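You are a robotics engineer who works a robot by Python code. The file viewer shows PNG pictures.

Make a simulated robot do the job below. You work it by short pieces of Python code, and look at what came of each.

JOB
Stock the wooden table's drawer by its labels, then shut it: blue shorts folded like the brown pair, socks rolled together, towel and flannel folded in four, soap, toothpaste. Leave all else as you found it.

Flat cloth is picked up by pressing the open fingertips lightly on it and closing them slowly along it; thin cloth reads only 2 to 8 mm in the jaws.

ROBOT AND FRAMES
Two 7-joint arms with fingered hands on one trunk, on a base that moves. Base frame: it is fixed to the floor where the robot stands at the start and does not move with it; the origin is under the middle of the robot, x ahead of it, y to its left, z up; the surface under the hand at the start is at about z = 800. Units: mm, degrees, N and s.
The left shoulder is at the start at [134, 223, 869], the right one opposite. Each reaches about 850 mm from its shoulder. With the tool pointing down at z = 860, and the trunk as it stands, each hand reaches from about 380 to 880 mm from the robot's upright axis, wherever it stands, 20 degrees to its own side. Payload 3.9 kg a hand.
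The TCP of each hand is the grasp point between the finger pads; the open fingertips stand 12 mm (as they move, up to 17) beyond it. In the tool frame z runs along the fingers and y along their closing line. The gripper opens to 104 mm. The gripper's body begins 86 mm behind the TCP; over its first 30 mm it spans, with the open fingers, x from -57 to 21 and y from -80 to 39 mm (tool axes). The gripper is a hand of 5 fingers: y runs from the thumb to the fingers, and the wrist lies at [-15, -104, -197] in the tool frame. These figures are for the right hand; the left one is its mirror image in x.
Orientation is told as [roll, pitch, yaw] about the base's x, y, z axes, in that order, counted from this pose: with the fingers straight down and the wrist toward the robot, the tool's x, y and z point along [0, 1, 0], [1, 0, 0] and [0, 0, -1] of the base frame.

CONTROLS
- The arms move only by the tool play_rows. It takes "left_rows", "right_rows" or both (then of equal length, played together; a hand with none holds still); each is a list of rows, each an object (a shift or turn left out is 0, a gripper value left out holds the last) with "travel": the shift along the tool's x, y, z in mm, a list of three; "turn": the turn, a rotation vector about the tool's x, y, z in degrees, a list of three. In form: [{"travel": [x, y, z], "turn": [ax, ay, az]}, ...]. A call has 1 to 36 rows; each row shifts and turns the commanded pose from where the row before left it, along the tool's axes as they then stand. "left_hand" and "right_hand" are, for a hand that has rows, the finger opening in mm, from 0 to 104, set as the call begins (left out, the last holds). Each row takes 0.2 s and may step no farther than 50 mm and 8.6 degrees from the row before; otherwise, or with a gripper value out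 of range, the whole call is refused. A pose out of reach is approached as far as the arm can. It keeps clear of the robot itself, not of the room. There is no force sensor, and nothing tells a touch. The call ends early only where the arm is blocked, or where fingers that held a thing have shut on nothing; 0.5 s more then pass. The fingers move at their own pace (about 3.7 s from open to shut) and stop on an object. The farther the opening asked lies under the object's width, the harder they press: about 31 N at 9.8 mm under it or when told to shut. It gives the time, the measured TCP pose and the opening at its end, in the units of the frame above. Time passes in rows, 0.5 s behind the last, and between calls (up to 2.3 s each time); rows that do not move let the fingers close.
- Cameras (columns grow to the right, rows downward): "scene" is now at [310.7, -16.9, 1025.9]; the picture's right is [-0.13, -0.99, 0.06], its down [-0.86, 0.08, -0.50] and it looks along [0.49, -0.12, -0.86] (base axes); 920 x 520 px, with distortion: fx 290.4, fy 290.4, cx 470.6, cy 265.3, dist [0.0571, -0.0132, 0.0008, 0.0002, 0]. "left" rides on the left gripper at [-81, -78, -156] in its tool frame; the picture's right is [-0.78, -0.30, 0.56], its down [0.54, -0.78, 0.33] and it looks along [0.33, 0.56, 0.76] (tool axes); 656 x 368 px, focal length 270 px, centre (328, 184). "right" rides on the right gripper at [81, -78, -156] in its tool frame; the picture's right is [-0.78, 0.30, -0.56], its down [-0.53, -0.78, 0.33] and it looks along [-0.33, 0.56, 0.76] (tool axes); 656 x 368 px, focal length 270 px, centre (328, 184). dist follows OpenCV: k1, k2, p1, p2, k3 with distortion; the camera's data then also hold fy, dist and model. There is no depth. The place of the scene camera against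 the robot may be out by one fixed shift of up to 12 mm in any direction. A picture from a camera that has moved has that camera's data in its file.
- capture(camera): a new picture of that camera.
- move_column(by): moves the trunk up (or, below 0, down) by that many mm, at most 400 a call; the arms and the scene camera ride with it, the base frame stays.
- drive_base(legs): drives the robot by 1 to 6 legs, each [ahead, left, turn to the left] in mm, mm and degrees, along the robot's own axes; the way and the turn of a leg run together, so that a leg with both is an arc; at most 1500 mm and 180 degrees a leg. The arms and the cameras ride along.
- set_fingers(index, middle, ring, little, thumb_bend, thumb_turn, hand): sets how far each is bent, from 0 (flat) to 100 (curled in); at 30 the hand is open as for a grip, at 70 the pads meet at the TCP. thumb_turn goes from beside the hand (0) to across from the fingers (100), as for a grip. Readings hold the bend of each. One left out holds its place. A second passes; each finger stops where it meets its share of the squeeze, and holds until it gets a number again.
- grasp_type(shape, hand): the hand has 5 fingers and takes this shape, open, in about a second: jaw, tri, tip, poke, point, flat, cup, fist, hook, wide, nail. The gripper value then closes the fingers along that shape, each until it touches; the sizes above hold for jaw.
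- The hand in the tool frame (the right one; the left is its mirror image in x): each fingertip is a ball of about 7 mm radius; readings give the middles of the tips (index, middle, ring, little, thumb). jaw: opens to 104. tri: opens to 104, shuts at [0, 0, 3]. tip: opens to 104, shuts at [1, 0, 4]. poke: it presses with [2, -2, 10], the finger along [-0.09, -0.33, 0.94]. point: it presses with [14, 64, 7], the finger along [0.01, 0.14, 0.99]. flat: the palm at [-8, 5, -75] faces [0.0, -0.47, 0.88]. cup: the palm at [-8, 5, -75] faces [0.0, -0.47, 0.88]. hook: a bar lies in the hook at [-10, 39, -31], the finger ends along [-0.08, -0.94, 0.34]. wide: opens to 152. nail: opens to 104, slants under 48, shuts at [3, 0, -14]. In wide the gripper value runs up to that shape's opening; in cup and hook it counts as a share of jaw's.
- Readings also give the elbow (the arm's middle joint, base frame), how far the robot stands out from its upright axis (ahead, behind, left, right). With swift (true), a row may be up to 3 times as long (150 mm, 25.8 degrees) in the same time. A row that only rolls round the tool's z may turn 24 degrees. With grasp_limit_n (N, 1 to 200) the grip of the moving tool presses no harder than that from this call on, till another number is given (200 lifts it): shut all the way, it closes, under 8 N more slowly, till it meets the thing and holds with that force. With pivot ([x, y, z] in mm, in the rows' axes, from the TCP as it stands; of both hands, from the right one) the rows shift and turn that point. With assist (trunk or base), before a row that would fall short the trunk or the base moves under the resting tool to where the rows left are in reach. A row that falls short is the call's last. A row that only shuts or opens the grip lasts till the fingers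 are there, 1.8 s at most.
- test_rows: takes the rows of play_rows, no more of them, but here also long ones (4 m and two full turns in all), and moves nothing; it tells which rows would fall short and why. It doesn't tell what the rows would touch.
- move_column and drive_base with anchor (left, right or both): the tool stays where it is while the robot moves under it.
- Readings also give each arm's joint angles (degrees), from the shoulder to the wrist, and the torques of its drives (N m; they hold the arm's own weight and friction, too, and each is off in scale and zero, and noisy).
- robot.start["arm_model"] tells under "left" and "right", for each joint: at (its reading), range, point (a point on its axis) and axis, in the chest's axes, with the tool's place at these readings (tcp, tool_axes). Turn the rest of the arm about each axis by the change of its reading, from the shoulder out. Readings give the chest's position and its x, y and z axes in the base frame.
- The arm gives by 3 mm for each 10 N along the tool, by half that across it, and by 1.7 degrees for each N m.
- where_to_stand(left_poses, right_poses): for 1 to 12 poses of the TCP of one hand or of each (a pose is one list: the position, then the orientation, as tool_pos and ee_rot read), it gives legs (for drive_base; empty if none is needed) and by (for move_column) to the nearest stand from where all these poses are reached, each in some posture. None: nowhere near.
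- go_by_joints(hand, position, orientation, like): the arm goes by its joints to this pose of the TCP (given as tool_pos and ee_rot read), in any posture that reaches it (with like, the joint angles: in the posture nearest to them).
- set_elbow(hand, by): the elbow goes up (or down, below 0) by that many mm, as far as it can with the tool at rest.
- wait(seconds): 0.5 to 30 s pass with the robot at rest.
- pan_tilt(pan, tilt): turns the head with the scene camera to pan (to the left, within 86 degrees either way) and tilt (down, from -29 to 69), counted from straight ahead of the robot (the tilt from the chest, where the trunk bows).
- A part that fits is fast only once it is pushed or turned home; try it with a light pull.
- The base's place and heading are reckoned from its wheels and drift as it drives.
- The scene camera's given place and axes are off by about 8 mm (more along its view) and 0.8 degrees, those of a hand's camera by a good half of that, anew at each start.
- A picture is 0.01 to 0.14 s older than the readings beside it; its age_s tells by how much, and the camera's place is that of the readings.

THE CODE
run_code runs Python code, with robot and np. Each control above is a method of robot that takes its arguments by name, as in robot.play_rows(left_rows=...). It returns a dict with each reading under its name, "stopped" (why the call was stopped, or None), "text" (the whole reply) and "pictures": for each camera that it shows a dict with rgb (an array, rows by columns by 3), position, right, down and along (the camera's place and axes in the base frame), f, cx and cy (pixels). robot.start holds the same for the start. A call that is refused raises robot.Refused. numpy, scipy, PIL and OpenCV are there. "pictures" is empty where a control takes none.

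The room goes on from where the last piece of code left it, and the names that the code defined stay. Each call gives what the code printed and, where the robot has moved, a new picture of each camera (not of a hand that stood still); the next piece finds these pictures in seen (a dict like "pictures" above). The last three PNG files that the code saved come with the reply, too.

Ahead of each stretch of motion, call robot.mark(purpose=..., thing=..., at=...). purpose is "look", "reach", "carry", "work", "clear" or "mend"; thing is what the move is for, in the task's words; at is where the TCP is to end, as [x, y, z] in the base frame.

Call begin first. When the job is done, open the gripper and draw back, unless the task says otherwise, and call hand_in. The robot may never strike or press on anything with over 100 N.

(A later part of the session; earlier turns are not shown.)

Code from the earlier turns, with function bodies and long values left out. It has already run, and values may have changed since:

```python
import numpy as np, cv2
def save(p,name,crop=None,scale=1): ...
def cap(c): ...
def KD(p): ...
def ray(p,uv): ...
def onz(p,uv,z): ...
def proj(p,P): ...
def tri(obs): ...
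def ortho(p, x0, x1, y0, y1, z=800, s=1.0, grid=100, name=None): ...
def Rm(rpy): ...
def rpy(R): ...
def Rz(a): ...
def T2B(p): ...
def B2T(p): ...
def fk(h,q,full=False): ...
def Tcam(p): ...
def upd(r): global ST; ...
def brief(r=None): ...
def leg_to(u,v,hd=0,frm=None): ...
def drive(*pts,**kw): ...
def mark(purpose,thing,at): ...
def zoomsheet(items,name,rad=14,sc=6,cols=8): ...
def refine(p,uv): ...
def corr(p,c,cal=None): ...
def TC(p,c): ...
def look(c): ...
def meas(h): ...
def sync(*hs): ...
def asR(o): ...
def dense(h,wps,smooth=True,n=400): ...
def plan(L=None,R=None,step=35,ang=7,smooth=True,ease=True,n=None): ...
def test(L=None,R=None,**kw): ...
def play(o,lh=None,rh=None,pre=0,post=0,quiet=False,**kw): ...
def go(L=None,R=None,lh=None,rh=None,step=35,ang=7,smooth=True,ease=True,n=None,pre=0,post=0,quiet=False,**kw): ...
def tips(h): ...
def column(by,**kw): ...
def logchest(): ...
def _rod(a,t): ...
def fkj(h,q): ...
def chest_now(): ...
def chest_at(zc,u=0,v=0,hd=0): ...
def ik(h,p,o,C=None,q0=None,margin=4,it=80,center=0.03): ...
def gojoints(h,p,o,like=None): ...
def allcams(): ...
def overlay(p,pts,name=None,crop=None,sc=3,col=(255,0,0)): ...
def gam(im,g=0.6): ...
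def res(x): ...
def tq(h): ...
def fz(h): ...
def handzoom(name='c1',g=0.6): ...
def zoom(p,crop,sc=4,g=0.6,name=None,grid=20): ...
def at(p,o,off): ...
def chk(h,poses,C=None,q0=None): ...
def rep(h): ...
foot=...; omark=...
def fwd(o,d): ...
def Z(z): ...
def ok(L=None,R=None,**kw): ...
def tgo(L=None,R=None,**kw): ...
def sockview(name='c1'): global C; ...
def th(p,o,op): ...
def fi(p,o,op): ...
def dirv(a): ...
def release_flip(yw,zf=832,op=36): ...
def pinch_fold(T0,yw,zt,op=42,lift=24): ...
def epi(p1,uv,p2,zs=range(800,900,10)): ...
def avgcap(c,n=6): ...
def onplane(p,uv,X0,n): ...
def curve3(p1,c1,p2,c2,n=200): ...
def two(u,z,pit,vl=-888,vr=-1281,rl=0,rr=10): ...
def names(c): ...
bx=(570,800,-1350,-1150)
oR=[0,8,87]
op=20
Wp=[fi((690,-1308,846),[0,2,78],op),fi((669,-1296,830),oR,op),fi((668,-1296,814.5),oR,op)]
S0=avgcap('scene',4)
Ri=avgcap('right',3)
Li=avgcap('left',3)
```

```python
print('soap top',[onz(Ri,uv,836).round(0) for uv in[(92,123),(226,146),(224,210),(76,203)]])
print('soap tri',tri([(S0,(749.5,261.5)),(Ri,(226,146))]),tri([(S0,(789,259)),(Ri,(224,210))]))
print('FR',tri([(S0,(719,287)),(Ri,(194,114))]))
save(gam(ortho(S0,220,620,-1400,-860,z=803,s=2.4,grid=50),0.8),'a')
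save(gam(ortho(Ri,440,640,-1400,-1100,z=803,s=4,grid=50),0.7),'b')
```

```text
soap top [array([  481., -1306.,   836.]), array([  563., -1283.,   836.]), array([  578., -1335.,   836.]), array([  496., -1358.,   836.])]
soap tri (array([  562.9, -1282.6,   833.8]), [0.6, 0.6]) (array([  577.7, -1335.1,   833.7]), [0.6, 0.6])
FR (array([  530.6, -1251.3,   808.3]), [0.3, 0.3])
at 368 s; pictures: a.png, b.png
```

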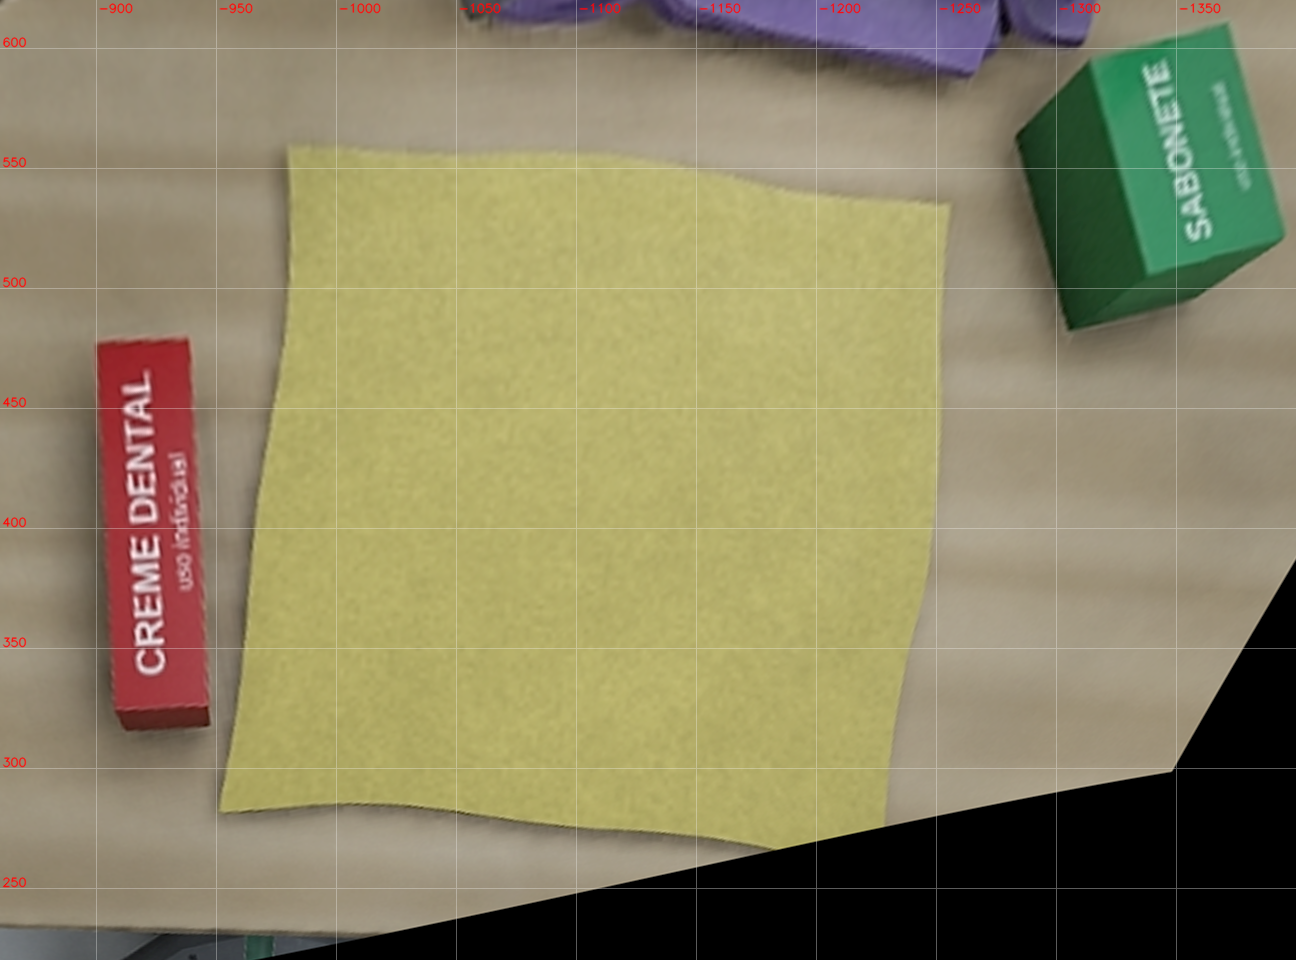

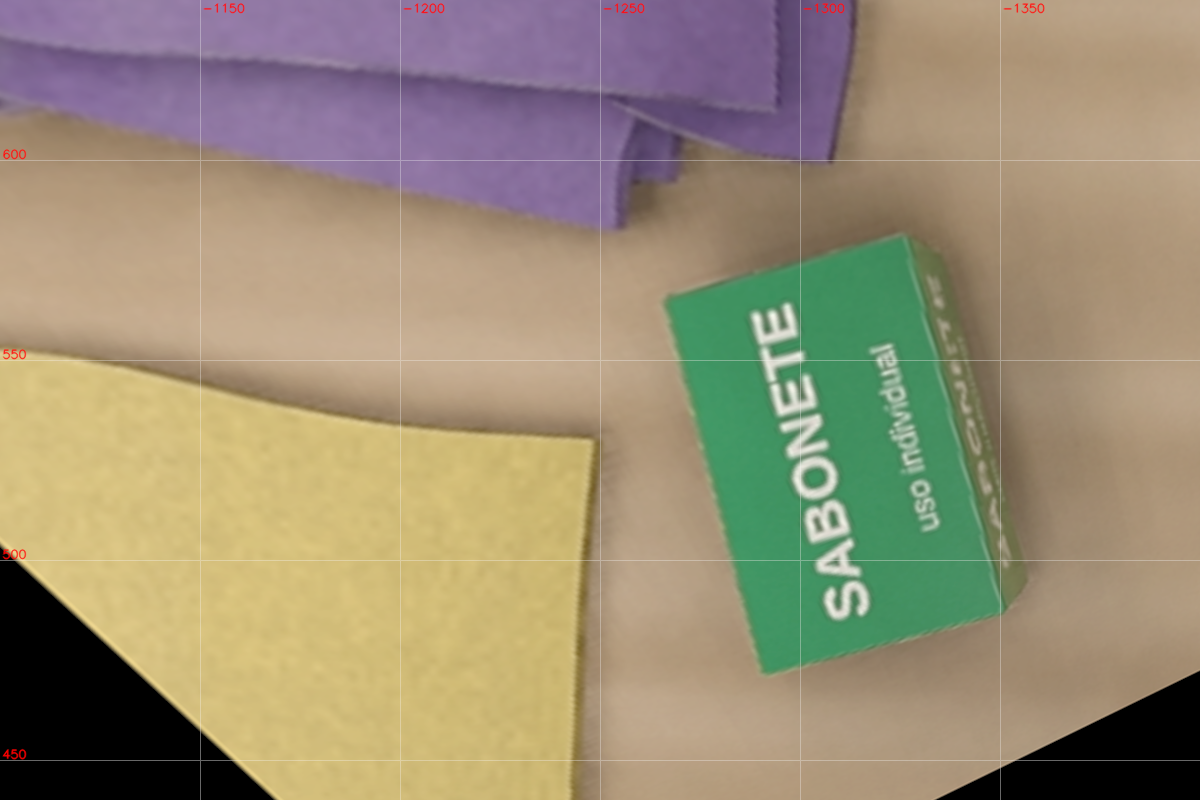

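```python
oL=[0,-2,-18];oR=[0,-2,6]
mark('reach','flannel',(540,-1030,812))
WL=[((661,-1092,850),[0,-29,-49]),((610,-1055,885),[0,-17,-36]),((528,-1028,872),oL)]
WR=[((636,-1340,888),[0,2,70]),((590,-1295,905),[0,0,40]),((506,-1224,872),oR)]
r=tgo(L=WL,R=WR,lh=30,rh=30,step=30,ang=8,quiet=True)
r=drive((-205,-1050,-5.5),anchor='both');print(r['stopped']);sync();brief()
r=upd(robot.pan_tilt(pan=0,tilt=24))
S0=avgcap('scene',4);Ri=avgcap('right',3);Li=avgcap('left',3)
bx=(440,640,-1300,-940)
save(np.vstack([omark(Li,bx,np.vstack([foot('right'),foot('left')]),z=804,s=3),omark(Ri,bx,np.vstack([foot('right'),foot('left')]),z=804,s=3)]),'a')
```

```text
None
t=375.5 stopped=None base(T)=[ -203.2 -1053.5] hd=-5.0 chest=[ -151.1 -1057.    990.6] trunk=[-116.0, 276.0] out=[790.0, 440.0, 400.0, 410.0]
 left p=[  531.1 -1024.2   869.8] o=[ -0.   -1.8 -17.9] open=28.5 elbow=[ 218.4 -759.3 1022. ] q=[113.  22. -87.  67.  72. -65.  35.]
 right p=[  510.9 -1220.1   870.4] o=[ 0.1 -2.   6.5] open=30.1 elbow=[  163.5 -1415.    972. ] q=[102.  22. -67.  69.  58. -76.  32.]
at 377 s; pictures: scene, right, left, a.png
```

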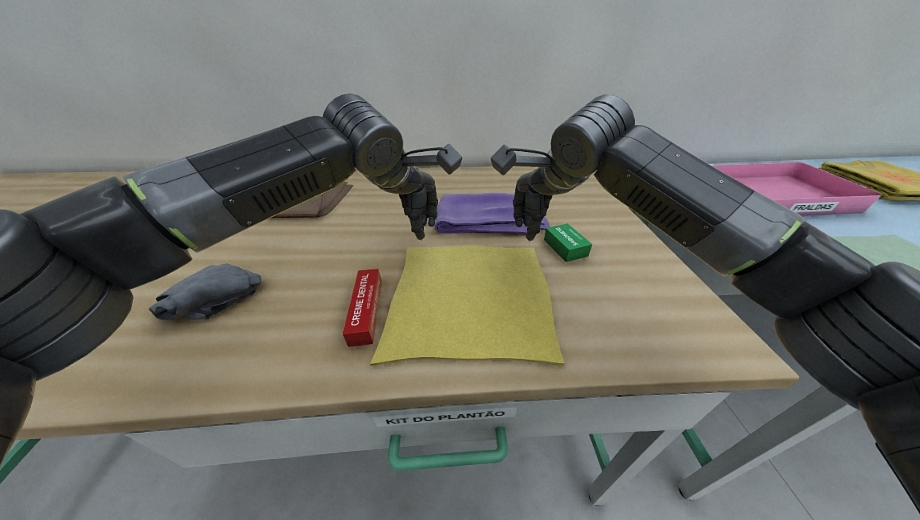

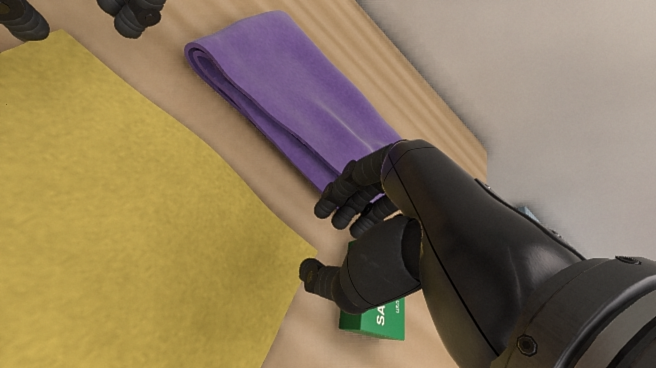

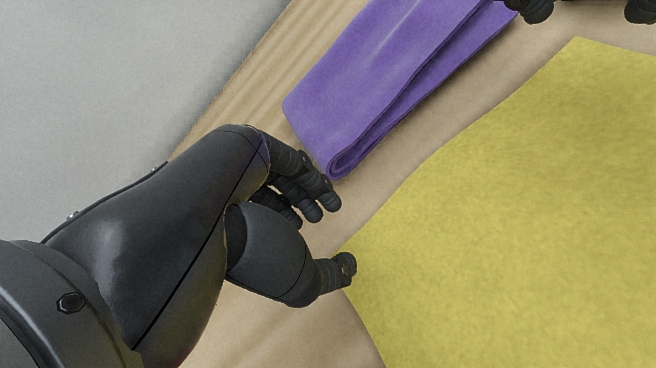

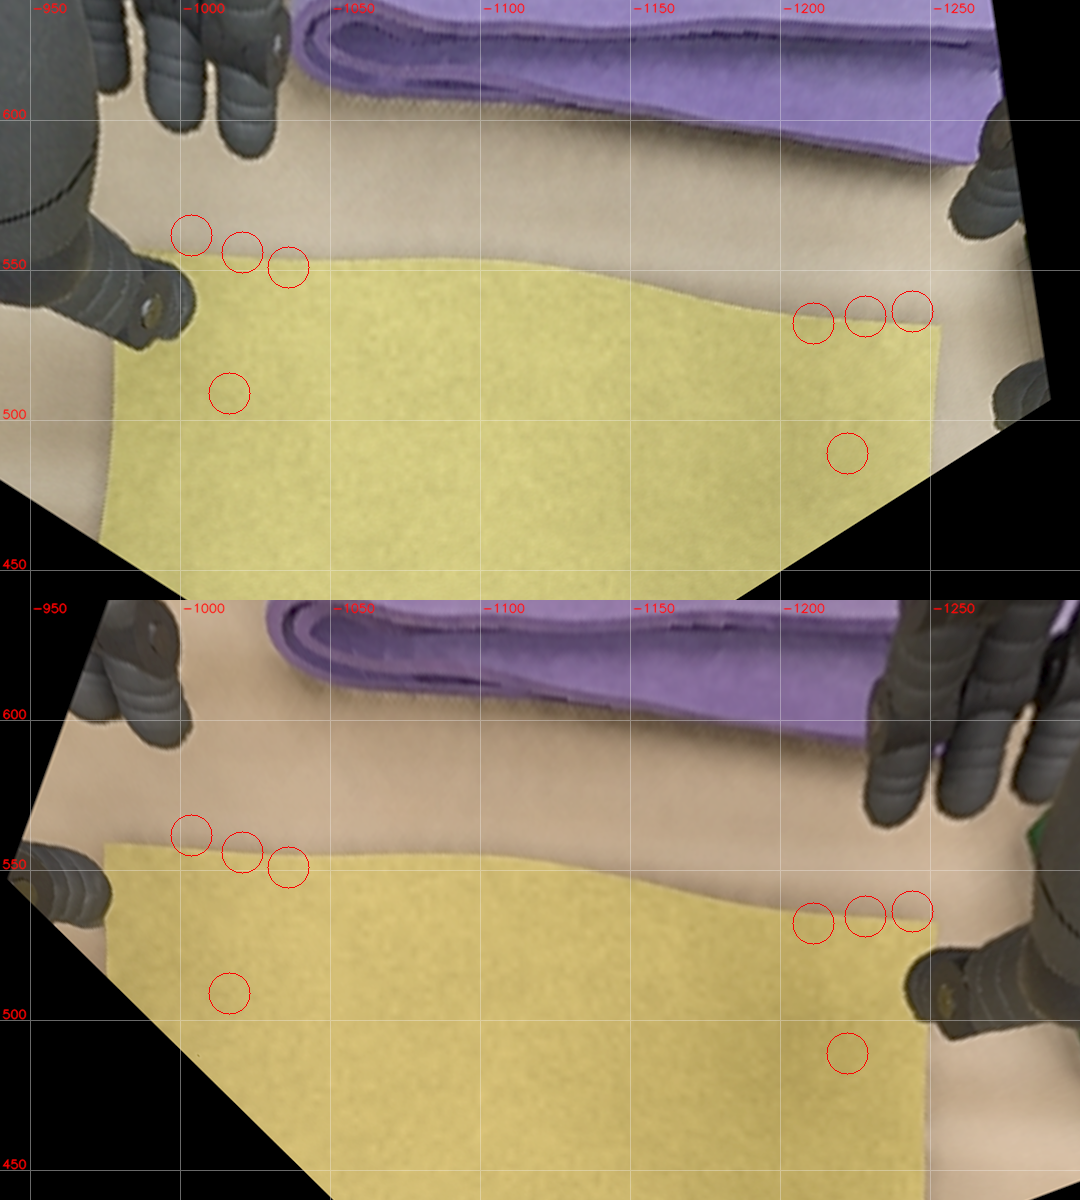

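```python
oL=[0,4,-15];oR=[0,4,3]
pL=np.array([542,-1029,812.]);pR=np.array([521,-1222,812.])
r=tgo(L=[(pL+Z(22),oL),(pL,oL)],R=[(pR+Z(22),oR),(pR,oR)],step=16,quiet=True);rep('left');rep('right')
mark('work','flannel',(320,-1003,825))
r=tgo(L=[(pL-dirv(-15)*13,oL)],R=[(pR-dirv(3)*13,oR)],lh=0,rh=0,n=6,ease=False,post=2,quiet=True);rep('left');rep('right')
r=tgo(L=[((524,-1024,838),[0,2,-15]),((512,-1023,862),[0,-1,-15])],R=[((502,-1221,838),[0,2,3]),((490,-1218,862),[0,-1,3])],step=18,quiet=True)
Ri=avgcap('right',3);Li=avgcap('left',3)
save(gam(np.vstack([Ri['rgb'],Li['rgb']]),0.6),'c',scale=1.8)
```

```text
left cmd [  542. -1029.   812.] err [0.2 0.  1.7] open 28.8 tq [19.1 -1.9  3.7  1.1]
[[  562.1 -1040.1   808.2]
 [  566.2 -1024.5   808.2]
 [  571.4 -1007.3   812.2]
 [  519.2 -1022.6   812.8]]
right cmd [  521. -1222.   812.] err [0.2 0.4 2. ] open 30.1 tq [23.6 -0.2  5.4  1.7]
[[  542.6 -1214.3   808.9]
 [  543.9 -1231.6   808.6]
 [  544.7 -1247.4   811.8]
 [  498.7 -1223.    812.9]]
left cmd [  529.4 -1025.6   812. ] err [-1.  -1.   1.4] open 0.0 tq [18.2 -0.4  3.6 -0.1]
[[  531.  -1034.4   807.5]
 [  534.  -1016.6   809.6]
 [  534.4 -1000.    813. ]
 [  519.2 -1025.4   810.3]]
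right cmd [  508.  -1222.7   812. ] err [-0.9  1.7  1.8] open 0.0 tq [21.2  2.   4.6  0.3]
[[  512.1 -1213.7   808.3]
 [  510.6 -1233.8   809.1]
 [  509.  -1247.7   813.2]
 [  498.9 -1222.7   810.9]]
at 382 s; pictures: scene, right, left, c.png
```

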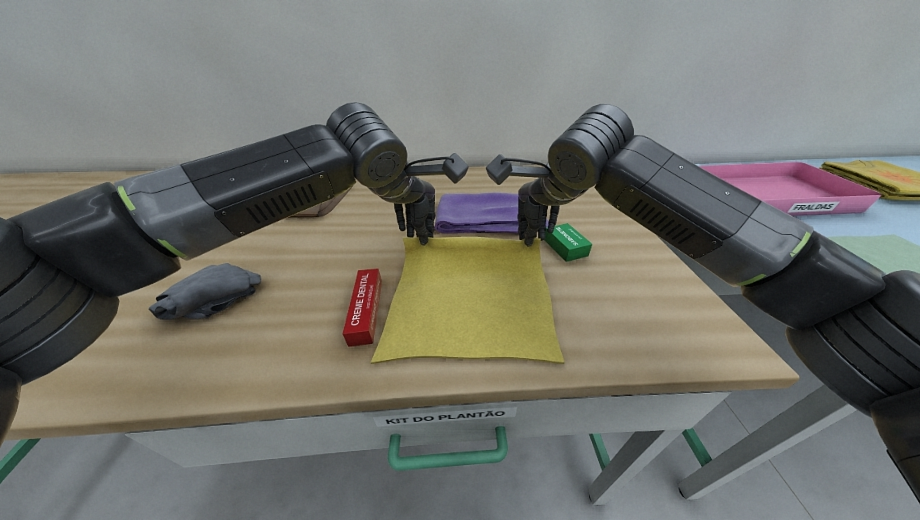

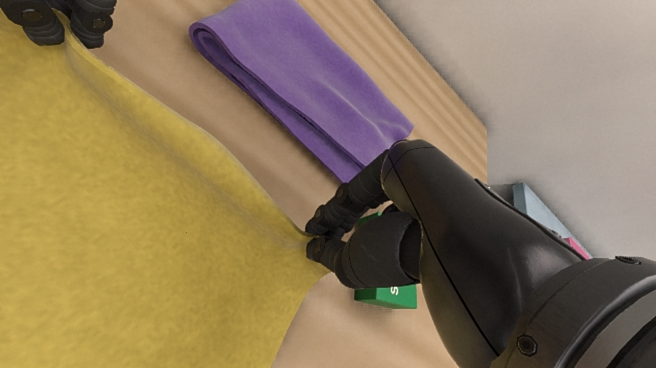

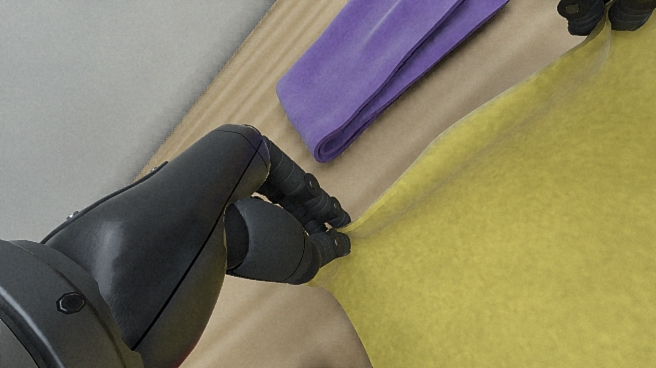

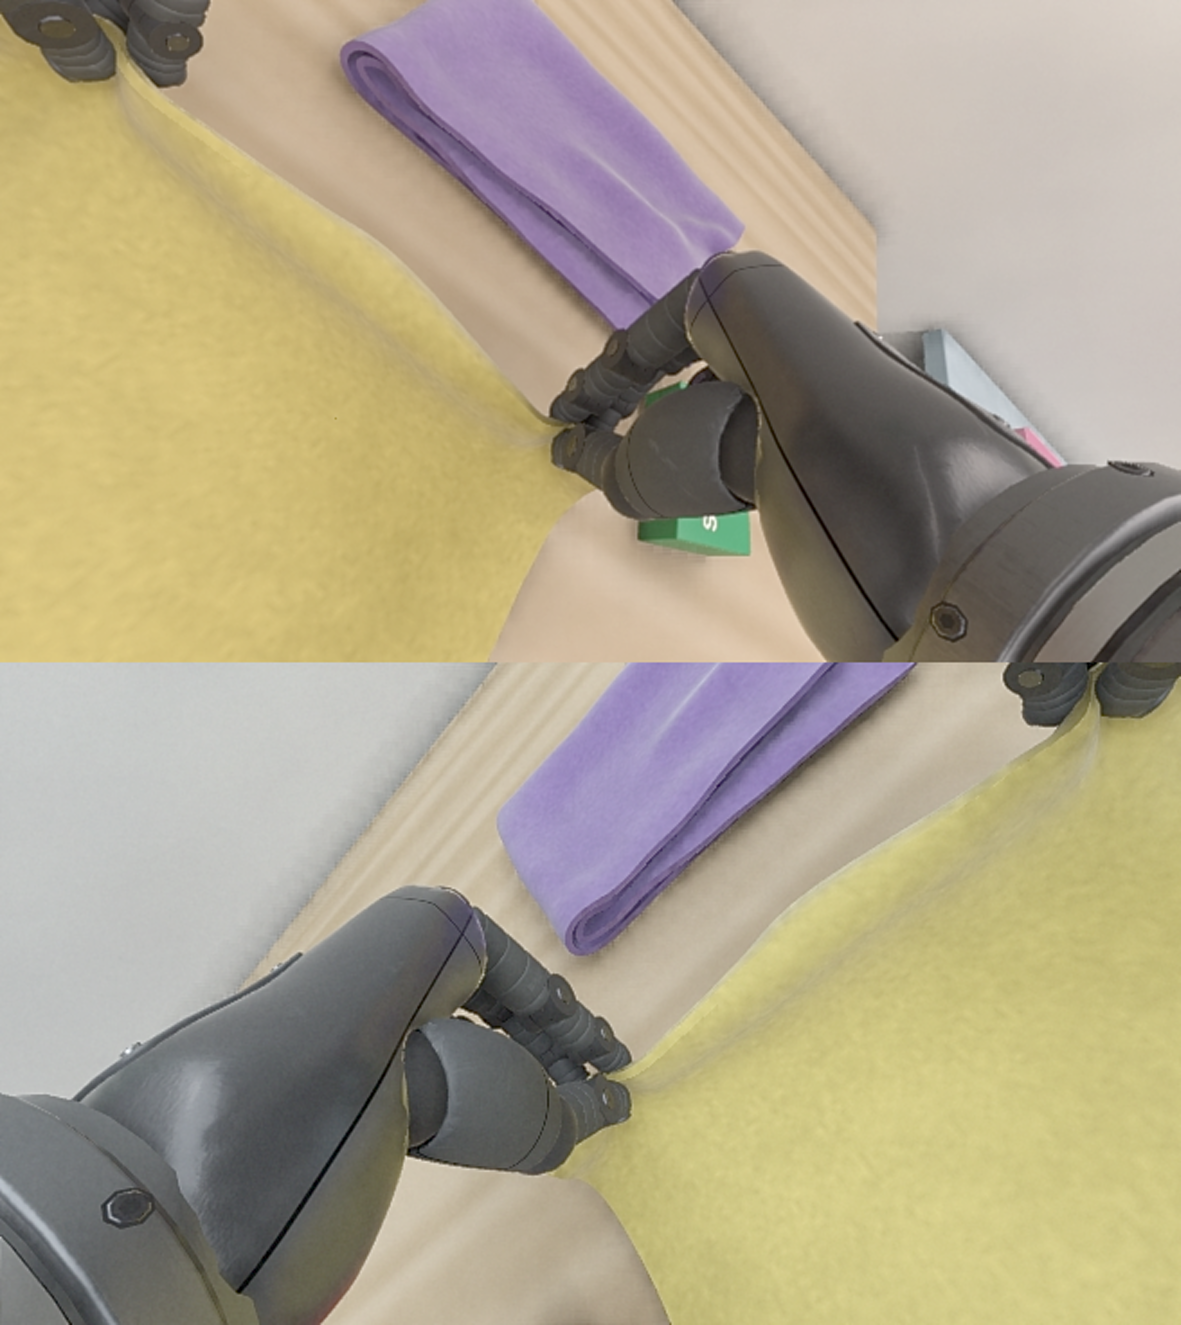

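```python
S0=avgcap('scene',4)
NL=onz(S0,(371.5,362.5),804);NR=onz(S0,(563.5,363),804);print(NL,NR,onz(S0,(407,358),804),onz(S0,(545,361),804))
def flan(d,z,pit):  # d: distance beyond the near hem
    a=np.array([285,-1001,0])+dirv(-5.5)*d;b=np.array([263,-1195,0])+dirv(-5.5)*d
    return ((a[0],a[1],z),[0,pit,-15]),((b[0],b[1],z),[0,pit,3])
pts=[flan(188,888,-6),flan(135,903,-14),flan(85,888,-24),flan(52,856,-32),flan(40,827,-36)]
print(pts[0],pts[-1])
r=tgo(L=[p[0] for p in pts],R=[p[1] for p in pts],step=20)
S0=avgcap('scene',4);Ri=avgcap('right',3);Li=avgcap('left',3)
save(gam(np.vstack([Ri['rgb'],Li['rgb']]),0.6),'c',scale=1.8)
zoom(S0,(320,240,620,400),sc=4,g=0.7,name='b');print(tips('left'))
```

```text
[ 287.6 -950.9  804. ] [  262.2 -1222.9   804. ] [  289.8 -1000.5   804. ] [  267.3 -1197.8   804. ]
(((np.float64(472.1344852930296), np.float64(-1019.0190014738021), 888), [0, -6, -15]), ((np.float64(450.1344852930296), np.float64(-1213.019001473802), 888), [0, -6, 3])) (((np.float64(324.81584793468716), np.float64(-1004.833830100809), 827), [0, -36, -15]), ((np.float64(302.81584793468716), np.float64(-1198.8338301008089), 827), [0, -36, 3]))
left err [-0.3 -0.9  0.1]
right err [-0.7 -1.3 -0.2]
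t=385.2 stopped=None base(T)=[ -203.2 -1053.5] hd=-5.0 chest=[ -153.3 -1056.7   991.2] trunk=[-116.0, 276.0] out=[550.0, 440.0, 510.0, 510.0]
 left p=[  324.5 -1005.8   827.1] o=[  0.3 -36.  -14.9] open=0.0 elbow=[ 163.8 -641.   959. ] q=[101.  45. -99. 139.   5. -84.  94.]
 right p=[  302.2 -1200.1   826.8] o=[ -0.3 -36.    3. ] open=0.0 elbow=[   66.2 -1523.    888. ] q=[ 82.  46. -79. 141.   2. -87.  80.]
[[  330.6 -1015.2   827.3]
 [  332.9  -996.9   826.7]
 [  330.7  -979.2   826.3]
 [  330.2  -962.6   839.4]
 [  320.8 -1005.6   820.4]]
at 385 s; pictures: scene, right, left, c.png, b.png
```

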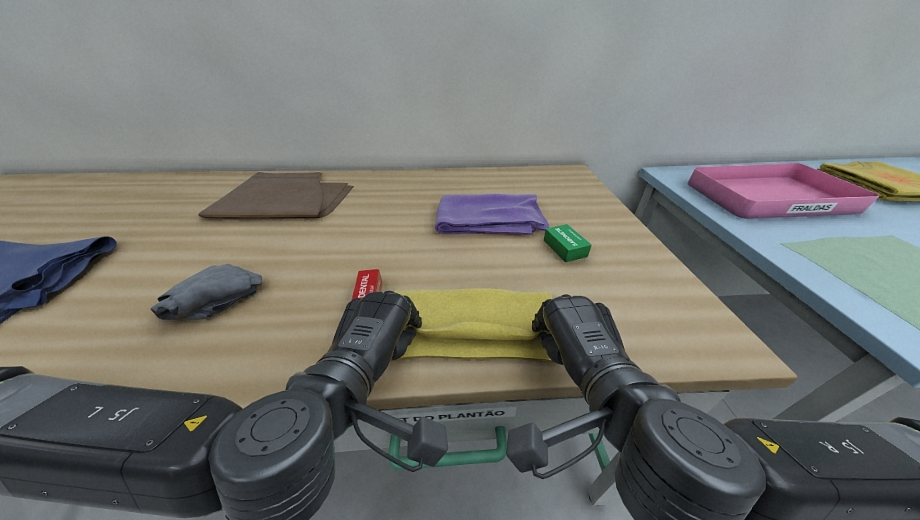

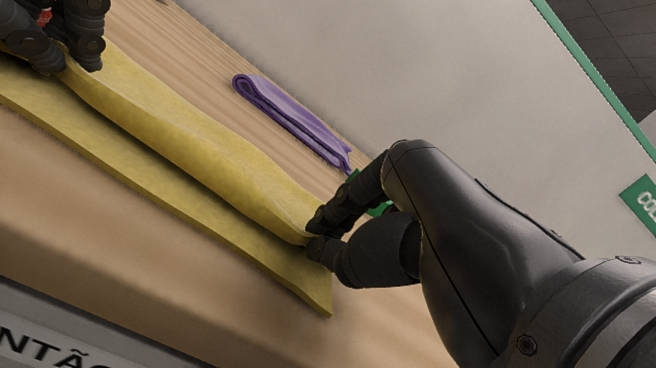

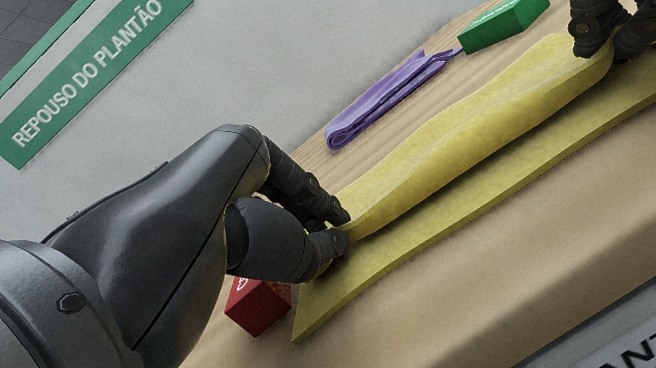

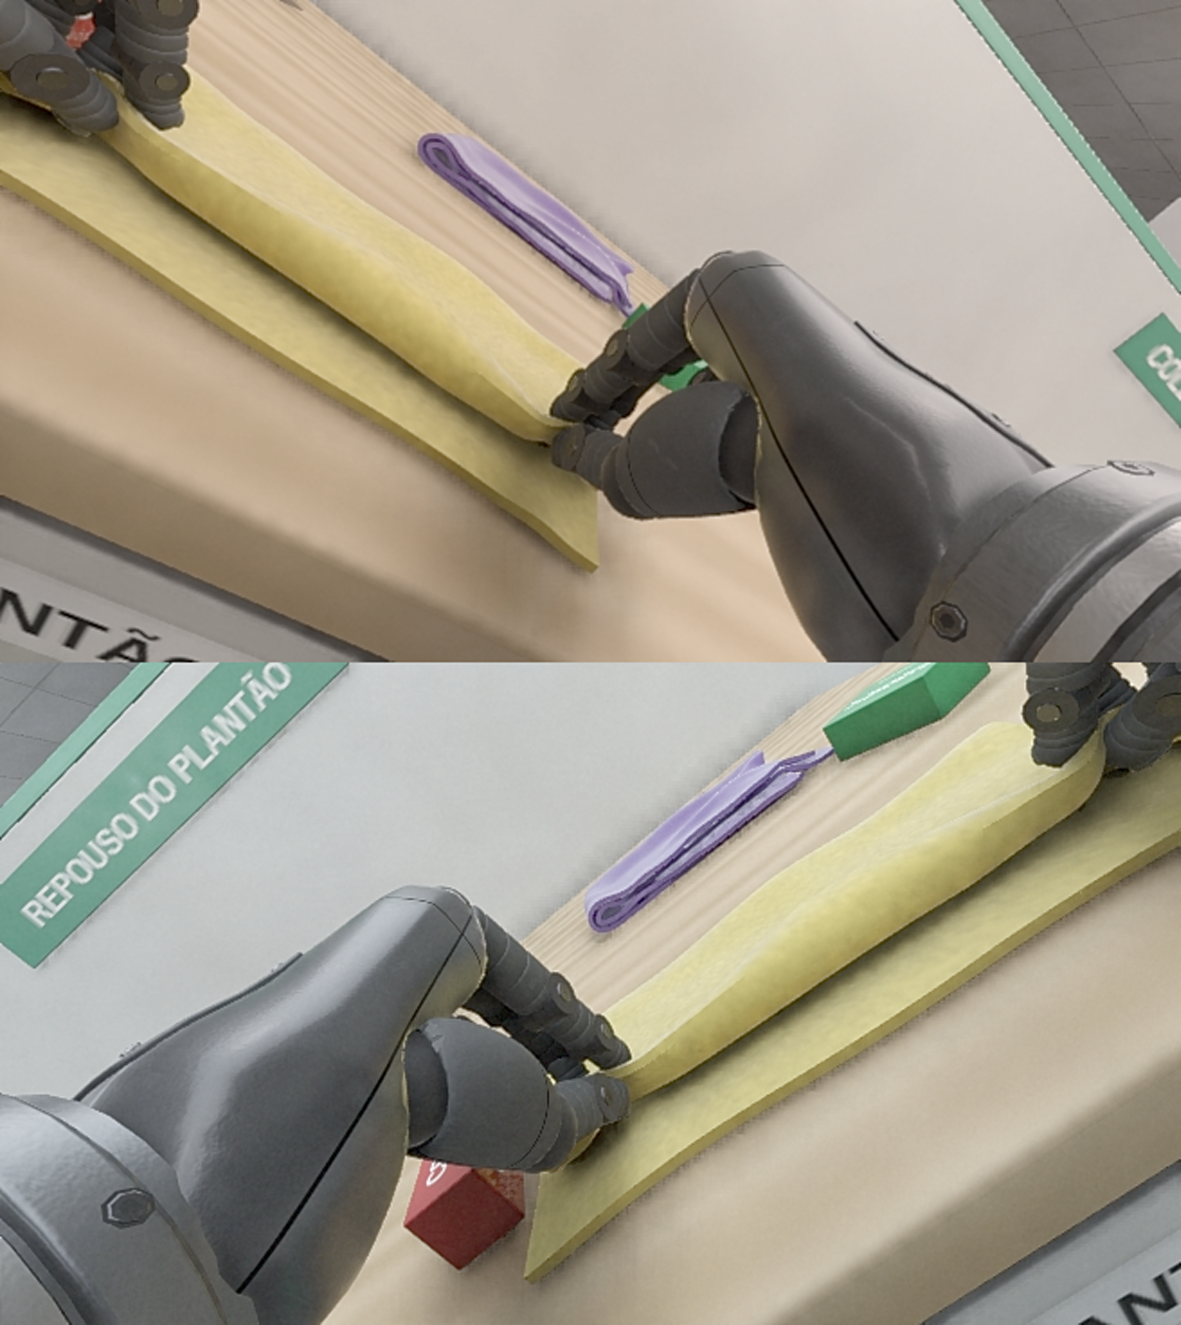

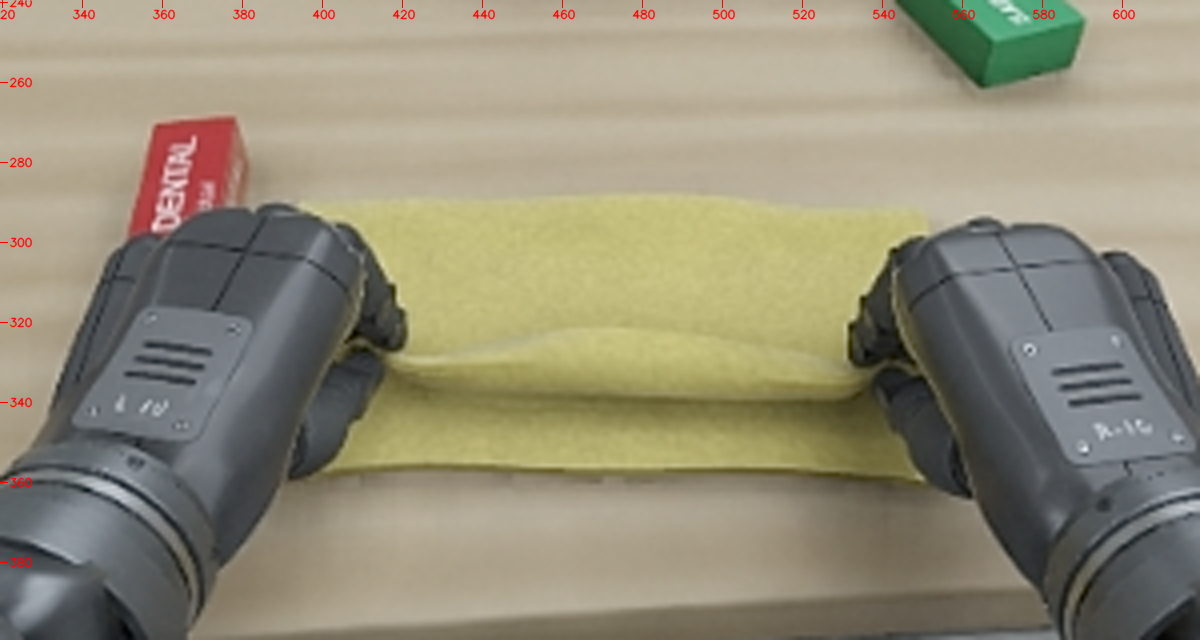

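```python
print('apex',onz(S0,(420,289.5),815),onz(S0,(475,288),815),onz(S0,(545,292),815),'near hem',onz(S0,(470,357),804))
print('bend',onz(S0,(470,338.5),812),'hem top',onz(S0,(470,321),835),onz(S0,(470,321),828))
save(np.hstack([zoom(Ri,(20,20,140,110),sc=6,g=0.6),zoom(Li,(540,10,656,100),sc=6,g=0.6)]),'a')
print(proj(Ri,tips('left')[[0,4]]),proj(Li,tips('right')[[0,4]]))
```

```text
apex [  419.2 -1013.7   815. ] [  414.  -1111.9   815. ] [  393.  -1233.8   815. ] near hem [  282.7 -1091.3   804. ]
bend [  309.  -1093.6   812. ] hem top [  323.6 -1095.    835. ] [  329.3 -1095.5   828. ]
[[89.  63.4]
 [55.3 62.4]] [[585.1  47.5]
 [618.7  44.4]]
at 385 s; pictures: a.png
```

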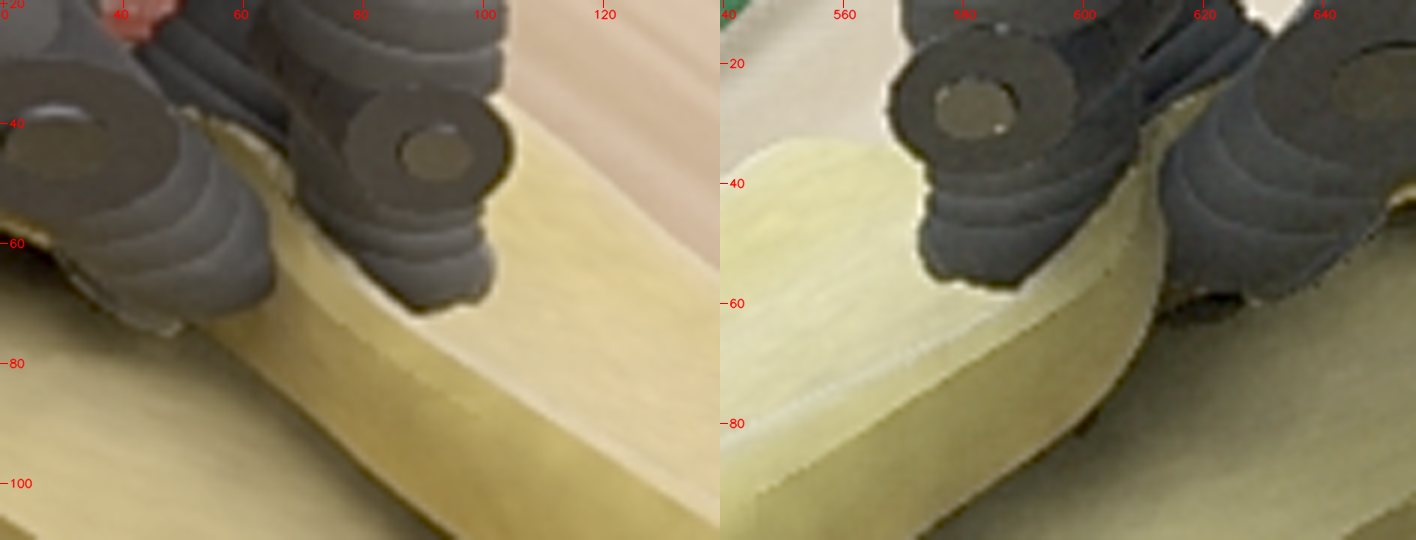

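```python
a,b=flan(19,826,-38)
r=tgo(L=[a],R=[b],step=8,quiet=True)
mark('clear','flannel',(240,-995,870))
a,b=flan(16,832,-36)
r=tgo(L=[a],R=[b],lh=24,rh=24,n=5,ease=False,quiet=True)
a,b=flan(-12,838,-35);a2,b2=flan(-30,885,-25)
a2=(np.array(a2[0])+[0,12,0],a2[1]);b2=(np.array(b2[0])+[0,-12,0],b2[1])
r=tgo(L=[a,a2],R=[b,b2],step=18)
S0=avgcap('scene',4);Ri=avgcap('right',3);Li=avgcap('left',3)
save(gam(np.vstack([Ri['rgb'],Li['rgb']]),0.6),'c',scale=1.8)
zoom(S0,(320,240,620,400),sc=4,g=0.7,name='b')
```

```text
NOT OK 4 ['right hand would fall short: row 4 (row 4: joint 4 at its end (1 is at the shoulder); short by 4.0 mm and 0.0 degrees; the last pose is in reach with the trunk moved by 50.0 mm; with assist the robot looks for a place from which the rows are in reach)']
Traceback (most recent call last):
  File "code123", line 2, in <module>
    r=tgo(L=[a],R=[b],step=8,quiet=True)
  File "code41", line 10, in tgo
    if not ok(L,R,**kw): raise RuntimeError('out of reach, nothing moved')
                         ^^^^^^^^^^^^^^^^^^^^^^^^^^^^^^^^^^^^^^^^^^^^^^^^^
RuntimeError: out of reach, nothing moved
at 385 s; pictures: scene
```

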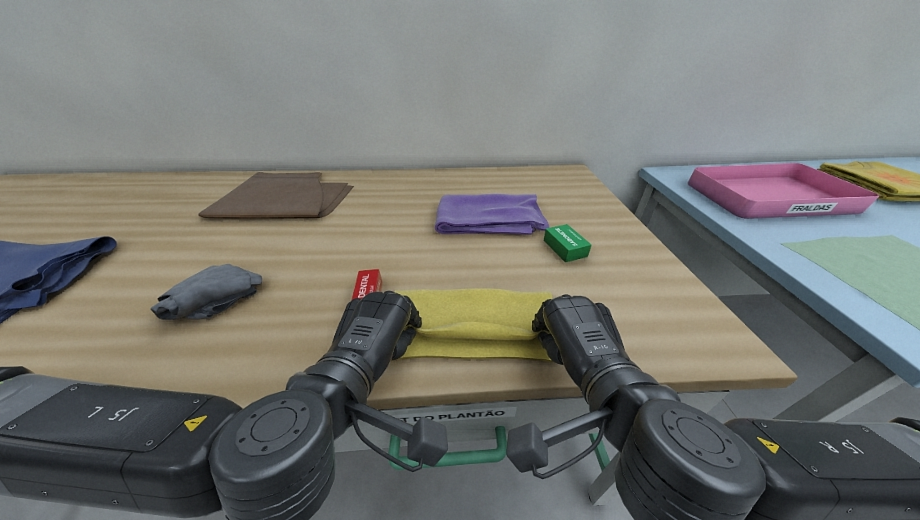

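```python
a,b=flan(19,826,-28)
r=tgo(L=[a],R=[b],step=8,ang=3,quiet=True)
mark('clear','flannel',(245,-990,885))
a,b=flan(15,829,-25)
r=tgo(L=[a],R=[b],lh=24,rh=24,n=5,ease=False,quiet=True)
a,b=flan(-12,831,-16);a2,b2=flan(-24,880,-8)
a2=(np.array(a2[0])+[0,12,0],a2[1]);b2=(np.array(b2[0])+[0,-12,0],b2[1])
r=tgo(L=[a,a2],R=[b,b2],step=16)
S0=avgcap('scene',4);Ri=avgcap('right',3);Li=avgcap('left',3)
save(gam(np.vstack([Ri['rgb'],Li['rgb']]),0.6),'c',scale=1.8)
zoom(S0,(320,240,620,400),sc=4,g=0.7,name='b')
```

```text
left err [ 0.1 -0.6 -0.1]
right err [-0.2 -1.1 -0.2]
t=389.7 stopped=None base(T)=[ -203.2 -1053.5] hd=-5.0 chest=[ -153.  -1056.6   990.9] trunk=[-116.0, 276.0] out=[510.0, 440.0, 510.0, 510.0]
 left p=[ 261.2 -987.3  879.9] o=[  0.1  -8.3 -15.1] open=25.9 elbow=[ 157.5 -637.4 1031. ] q=[117.  46. -82. 138.  62. -88.  82.]
 right p=[  238.9 -1205.8   879.8] o=[ 0.1 -8.1  3.1] open=25.0 elbow=[   93.8 -1515.3   967. ] q=[ 100.   44.  -64.  139.   58. -101.   76.]
at 390 s; pictures: scene, right, left, c.png, b.png
```

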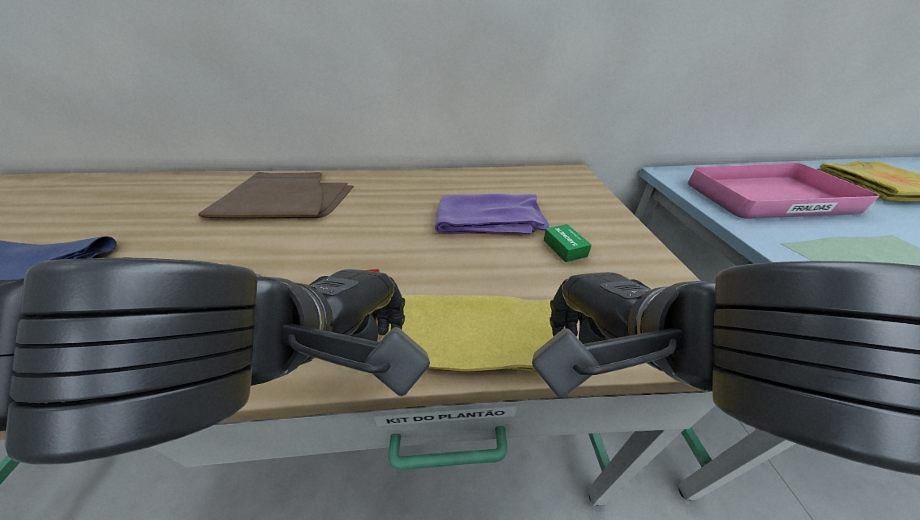

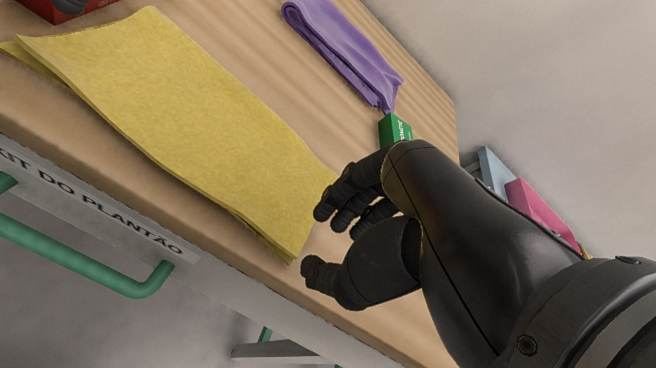

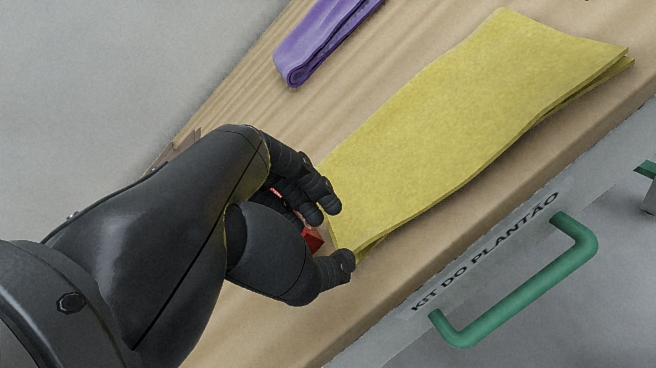

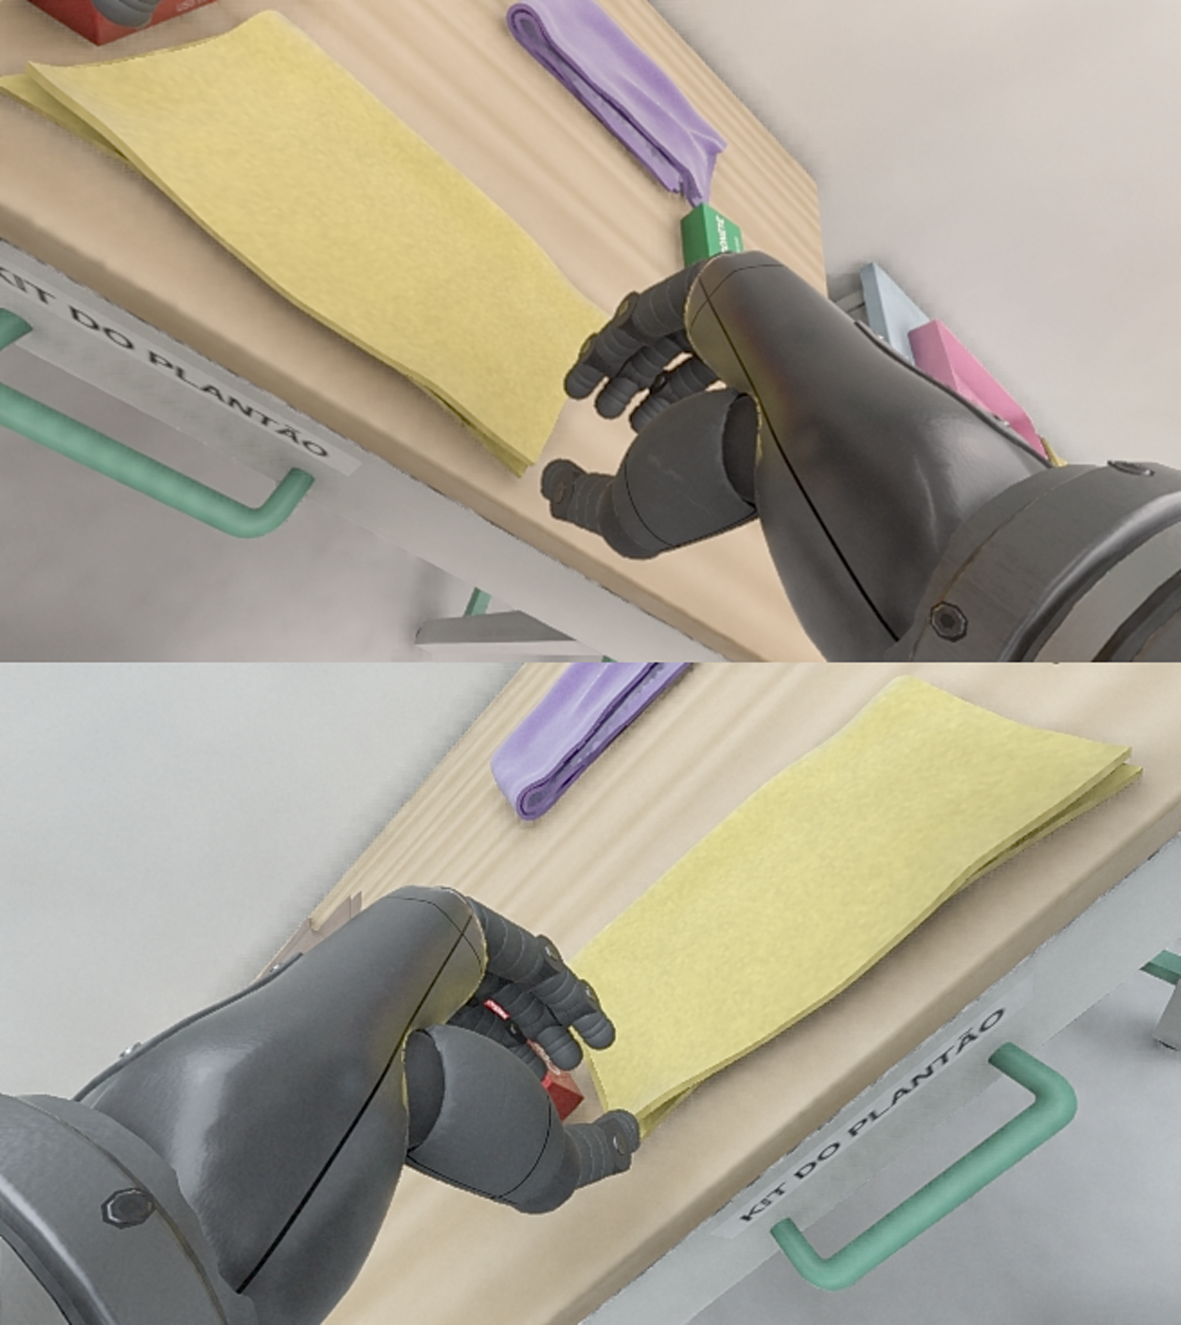

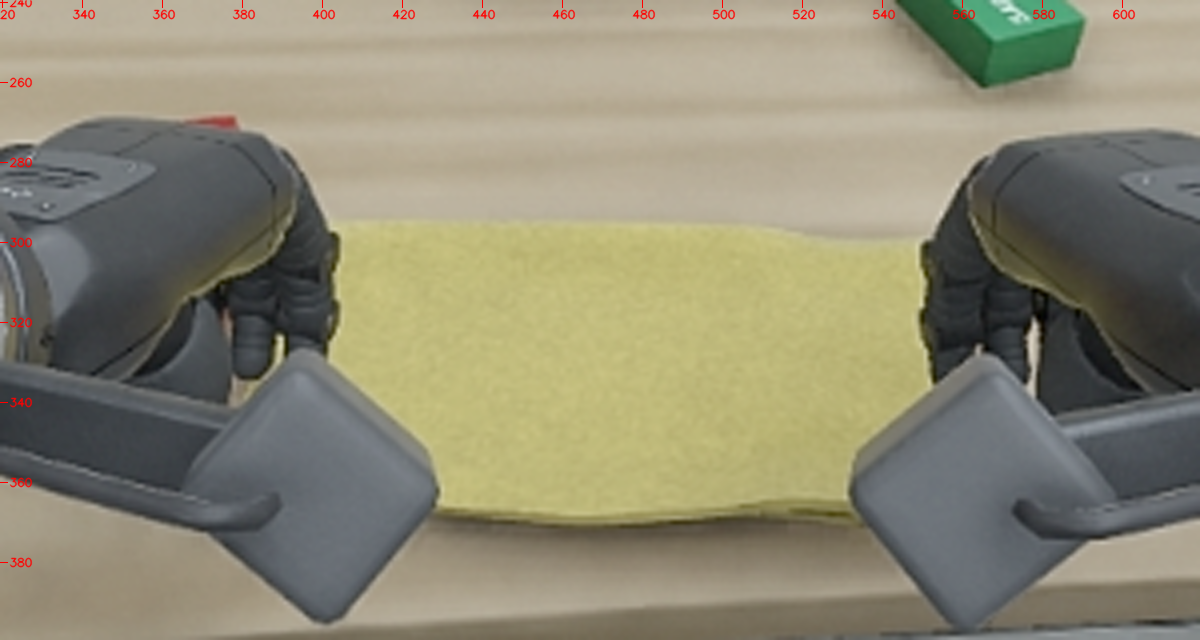

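```python
print('NL top',onz(Ri,(17,36),810),'NL low',onz(Ri,(0,44),804),'FL',onz(Ri,(152,7),812),'NR',tri([(Ri,(294,257)),(Li,(628,48))]),tri([(Ri,(289,263)),(Li,(634,60))]),'FR',onz(Li,(503,8),812))
save(np.hstack([zoom(Li,(400,170,620,368),sc=4,g=0.7),zoom(Ri,(0,150,200,348),sc=4,g=0.7)]),'a')
zoom(S0,(360,395,540,490),sc=7,g=0.7,name='b')
save(np.vstack([omark(Li,(220,480,-1280,-900),[],z=808,s=2.4),omark(Ri,(220,480,-1280,-900),[],z=808,s=2.4)]),'c')
```

```text
NL top [ 288.  -948.9  810. ] NL low [ 278.1 -945.7  804. ] FL [ 411.  -965.2  812. ] NR (array([  242.7, -1214. ,   823. ]), [0.1, 0.1]) (array([  239.8, -1215.8,   812. ]), [0.9, 0.9]) FR [  368.3 -1245.3   812. ]
at 390 s; pictures: a.png, b.png, c.png
```

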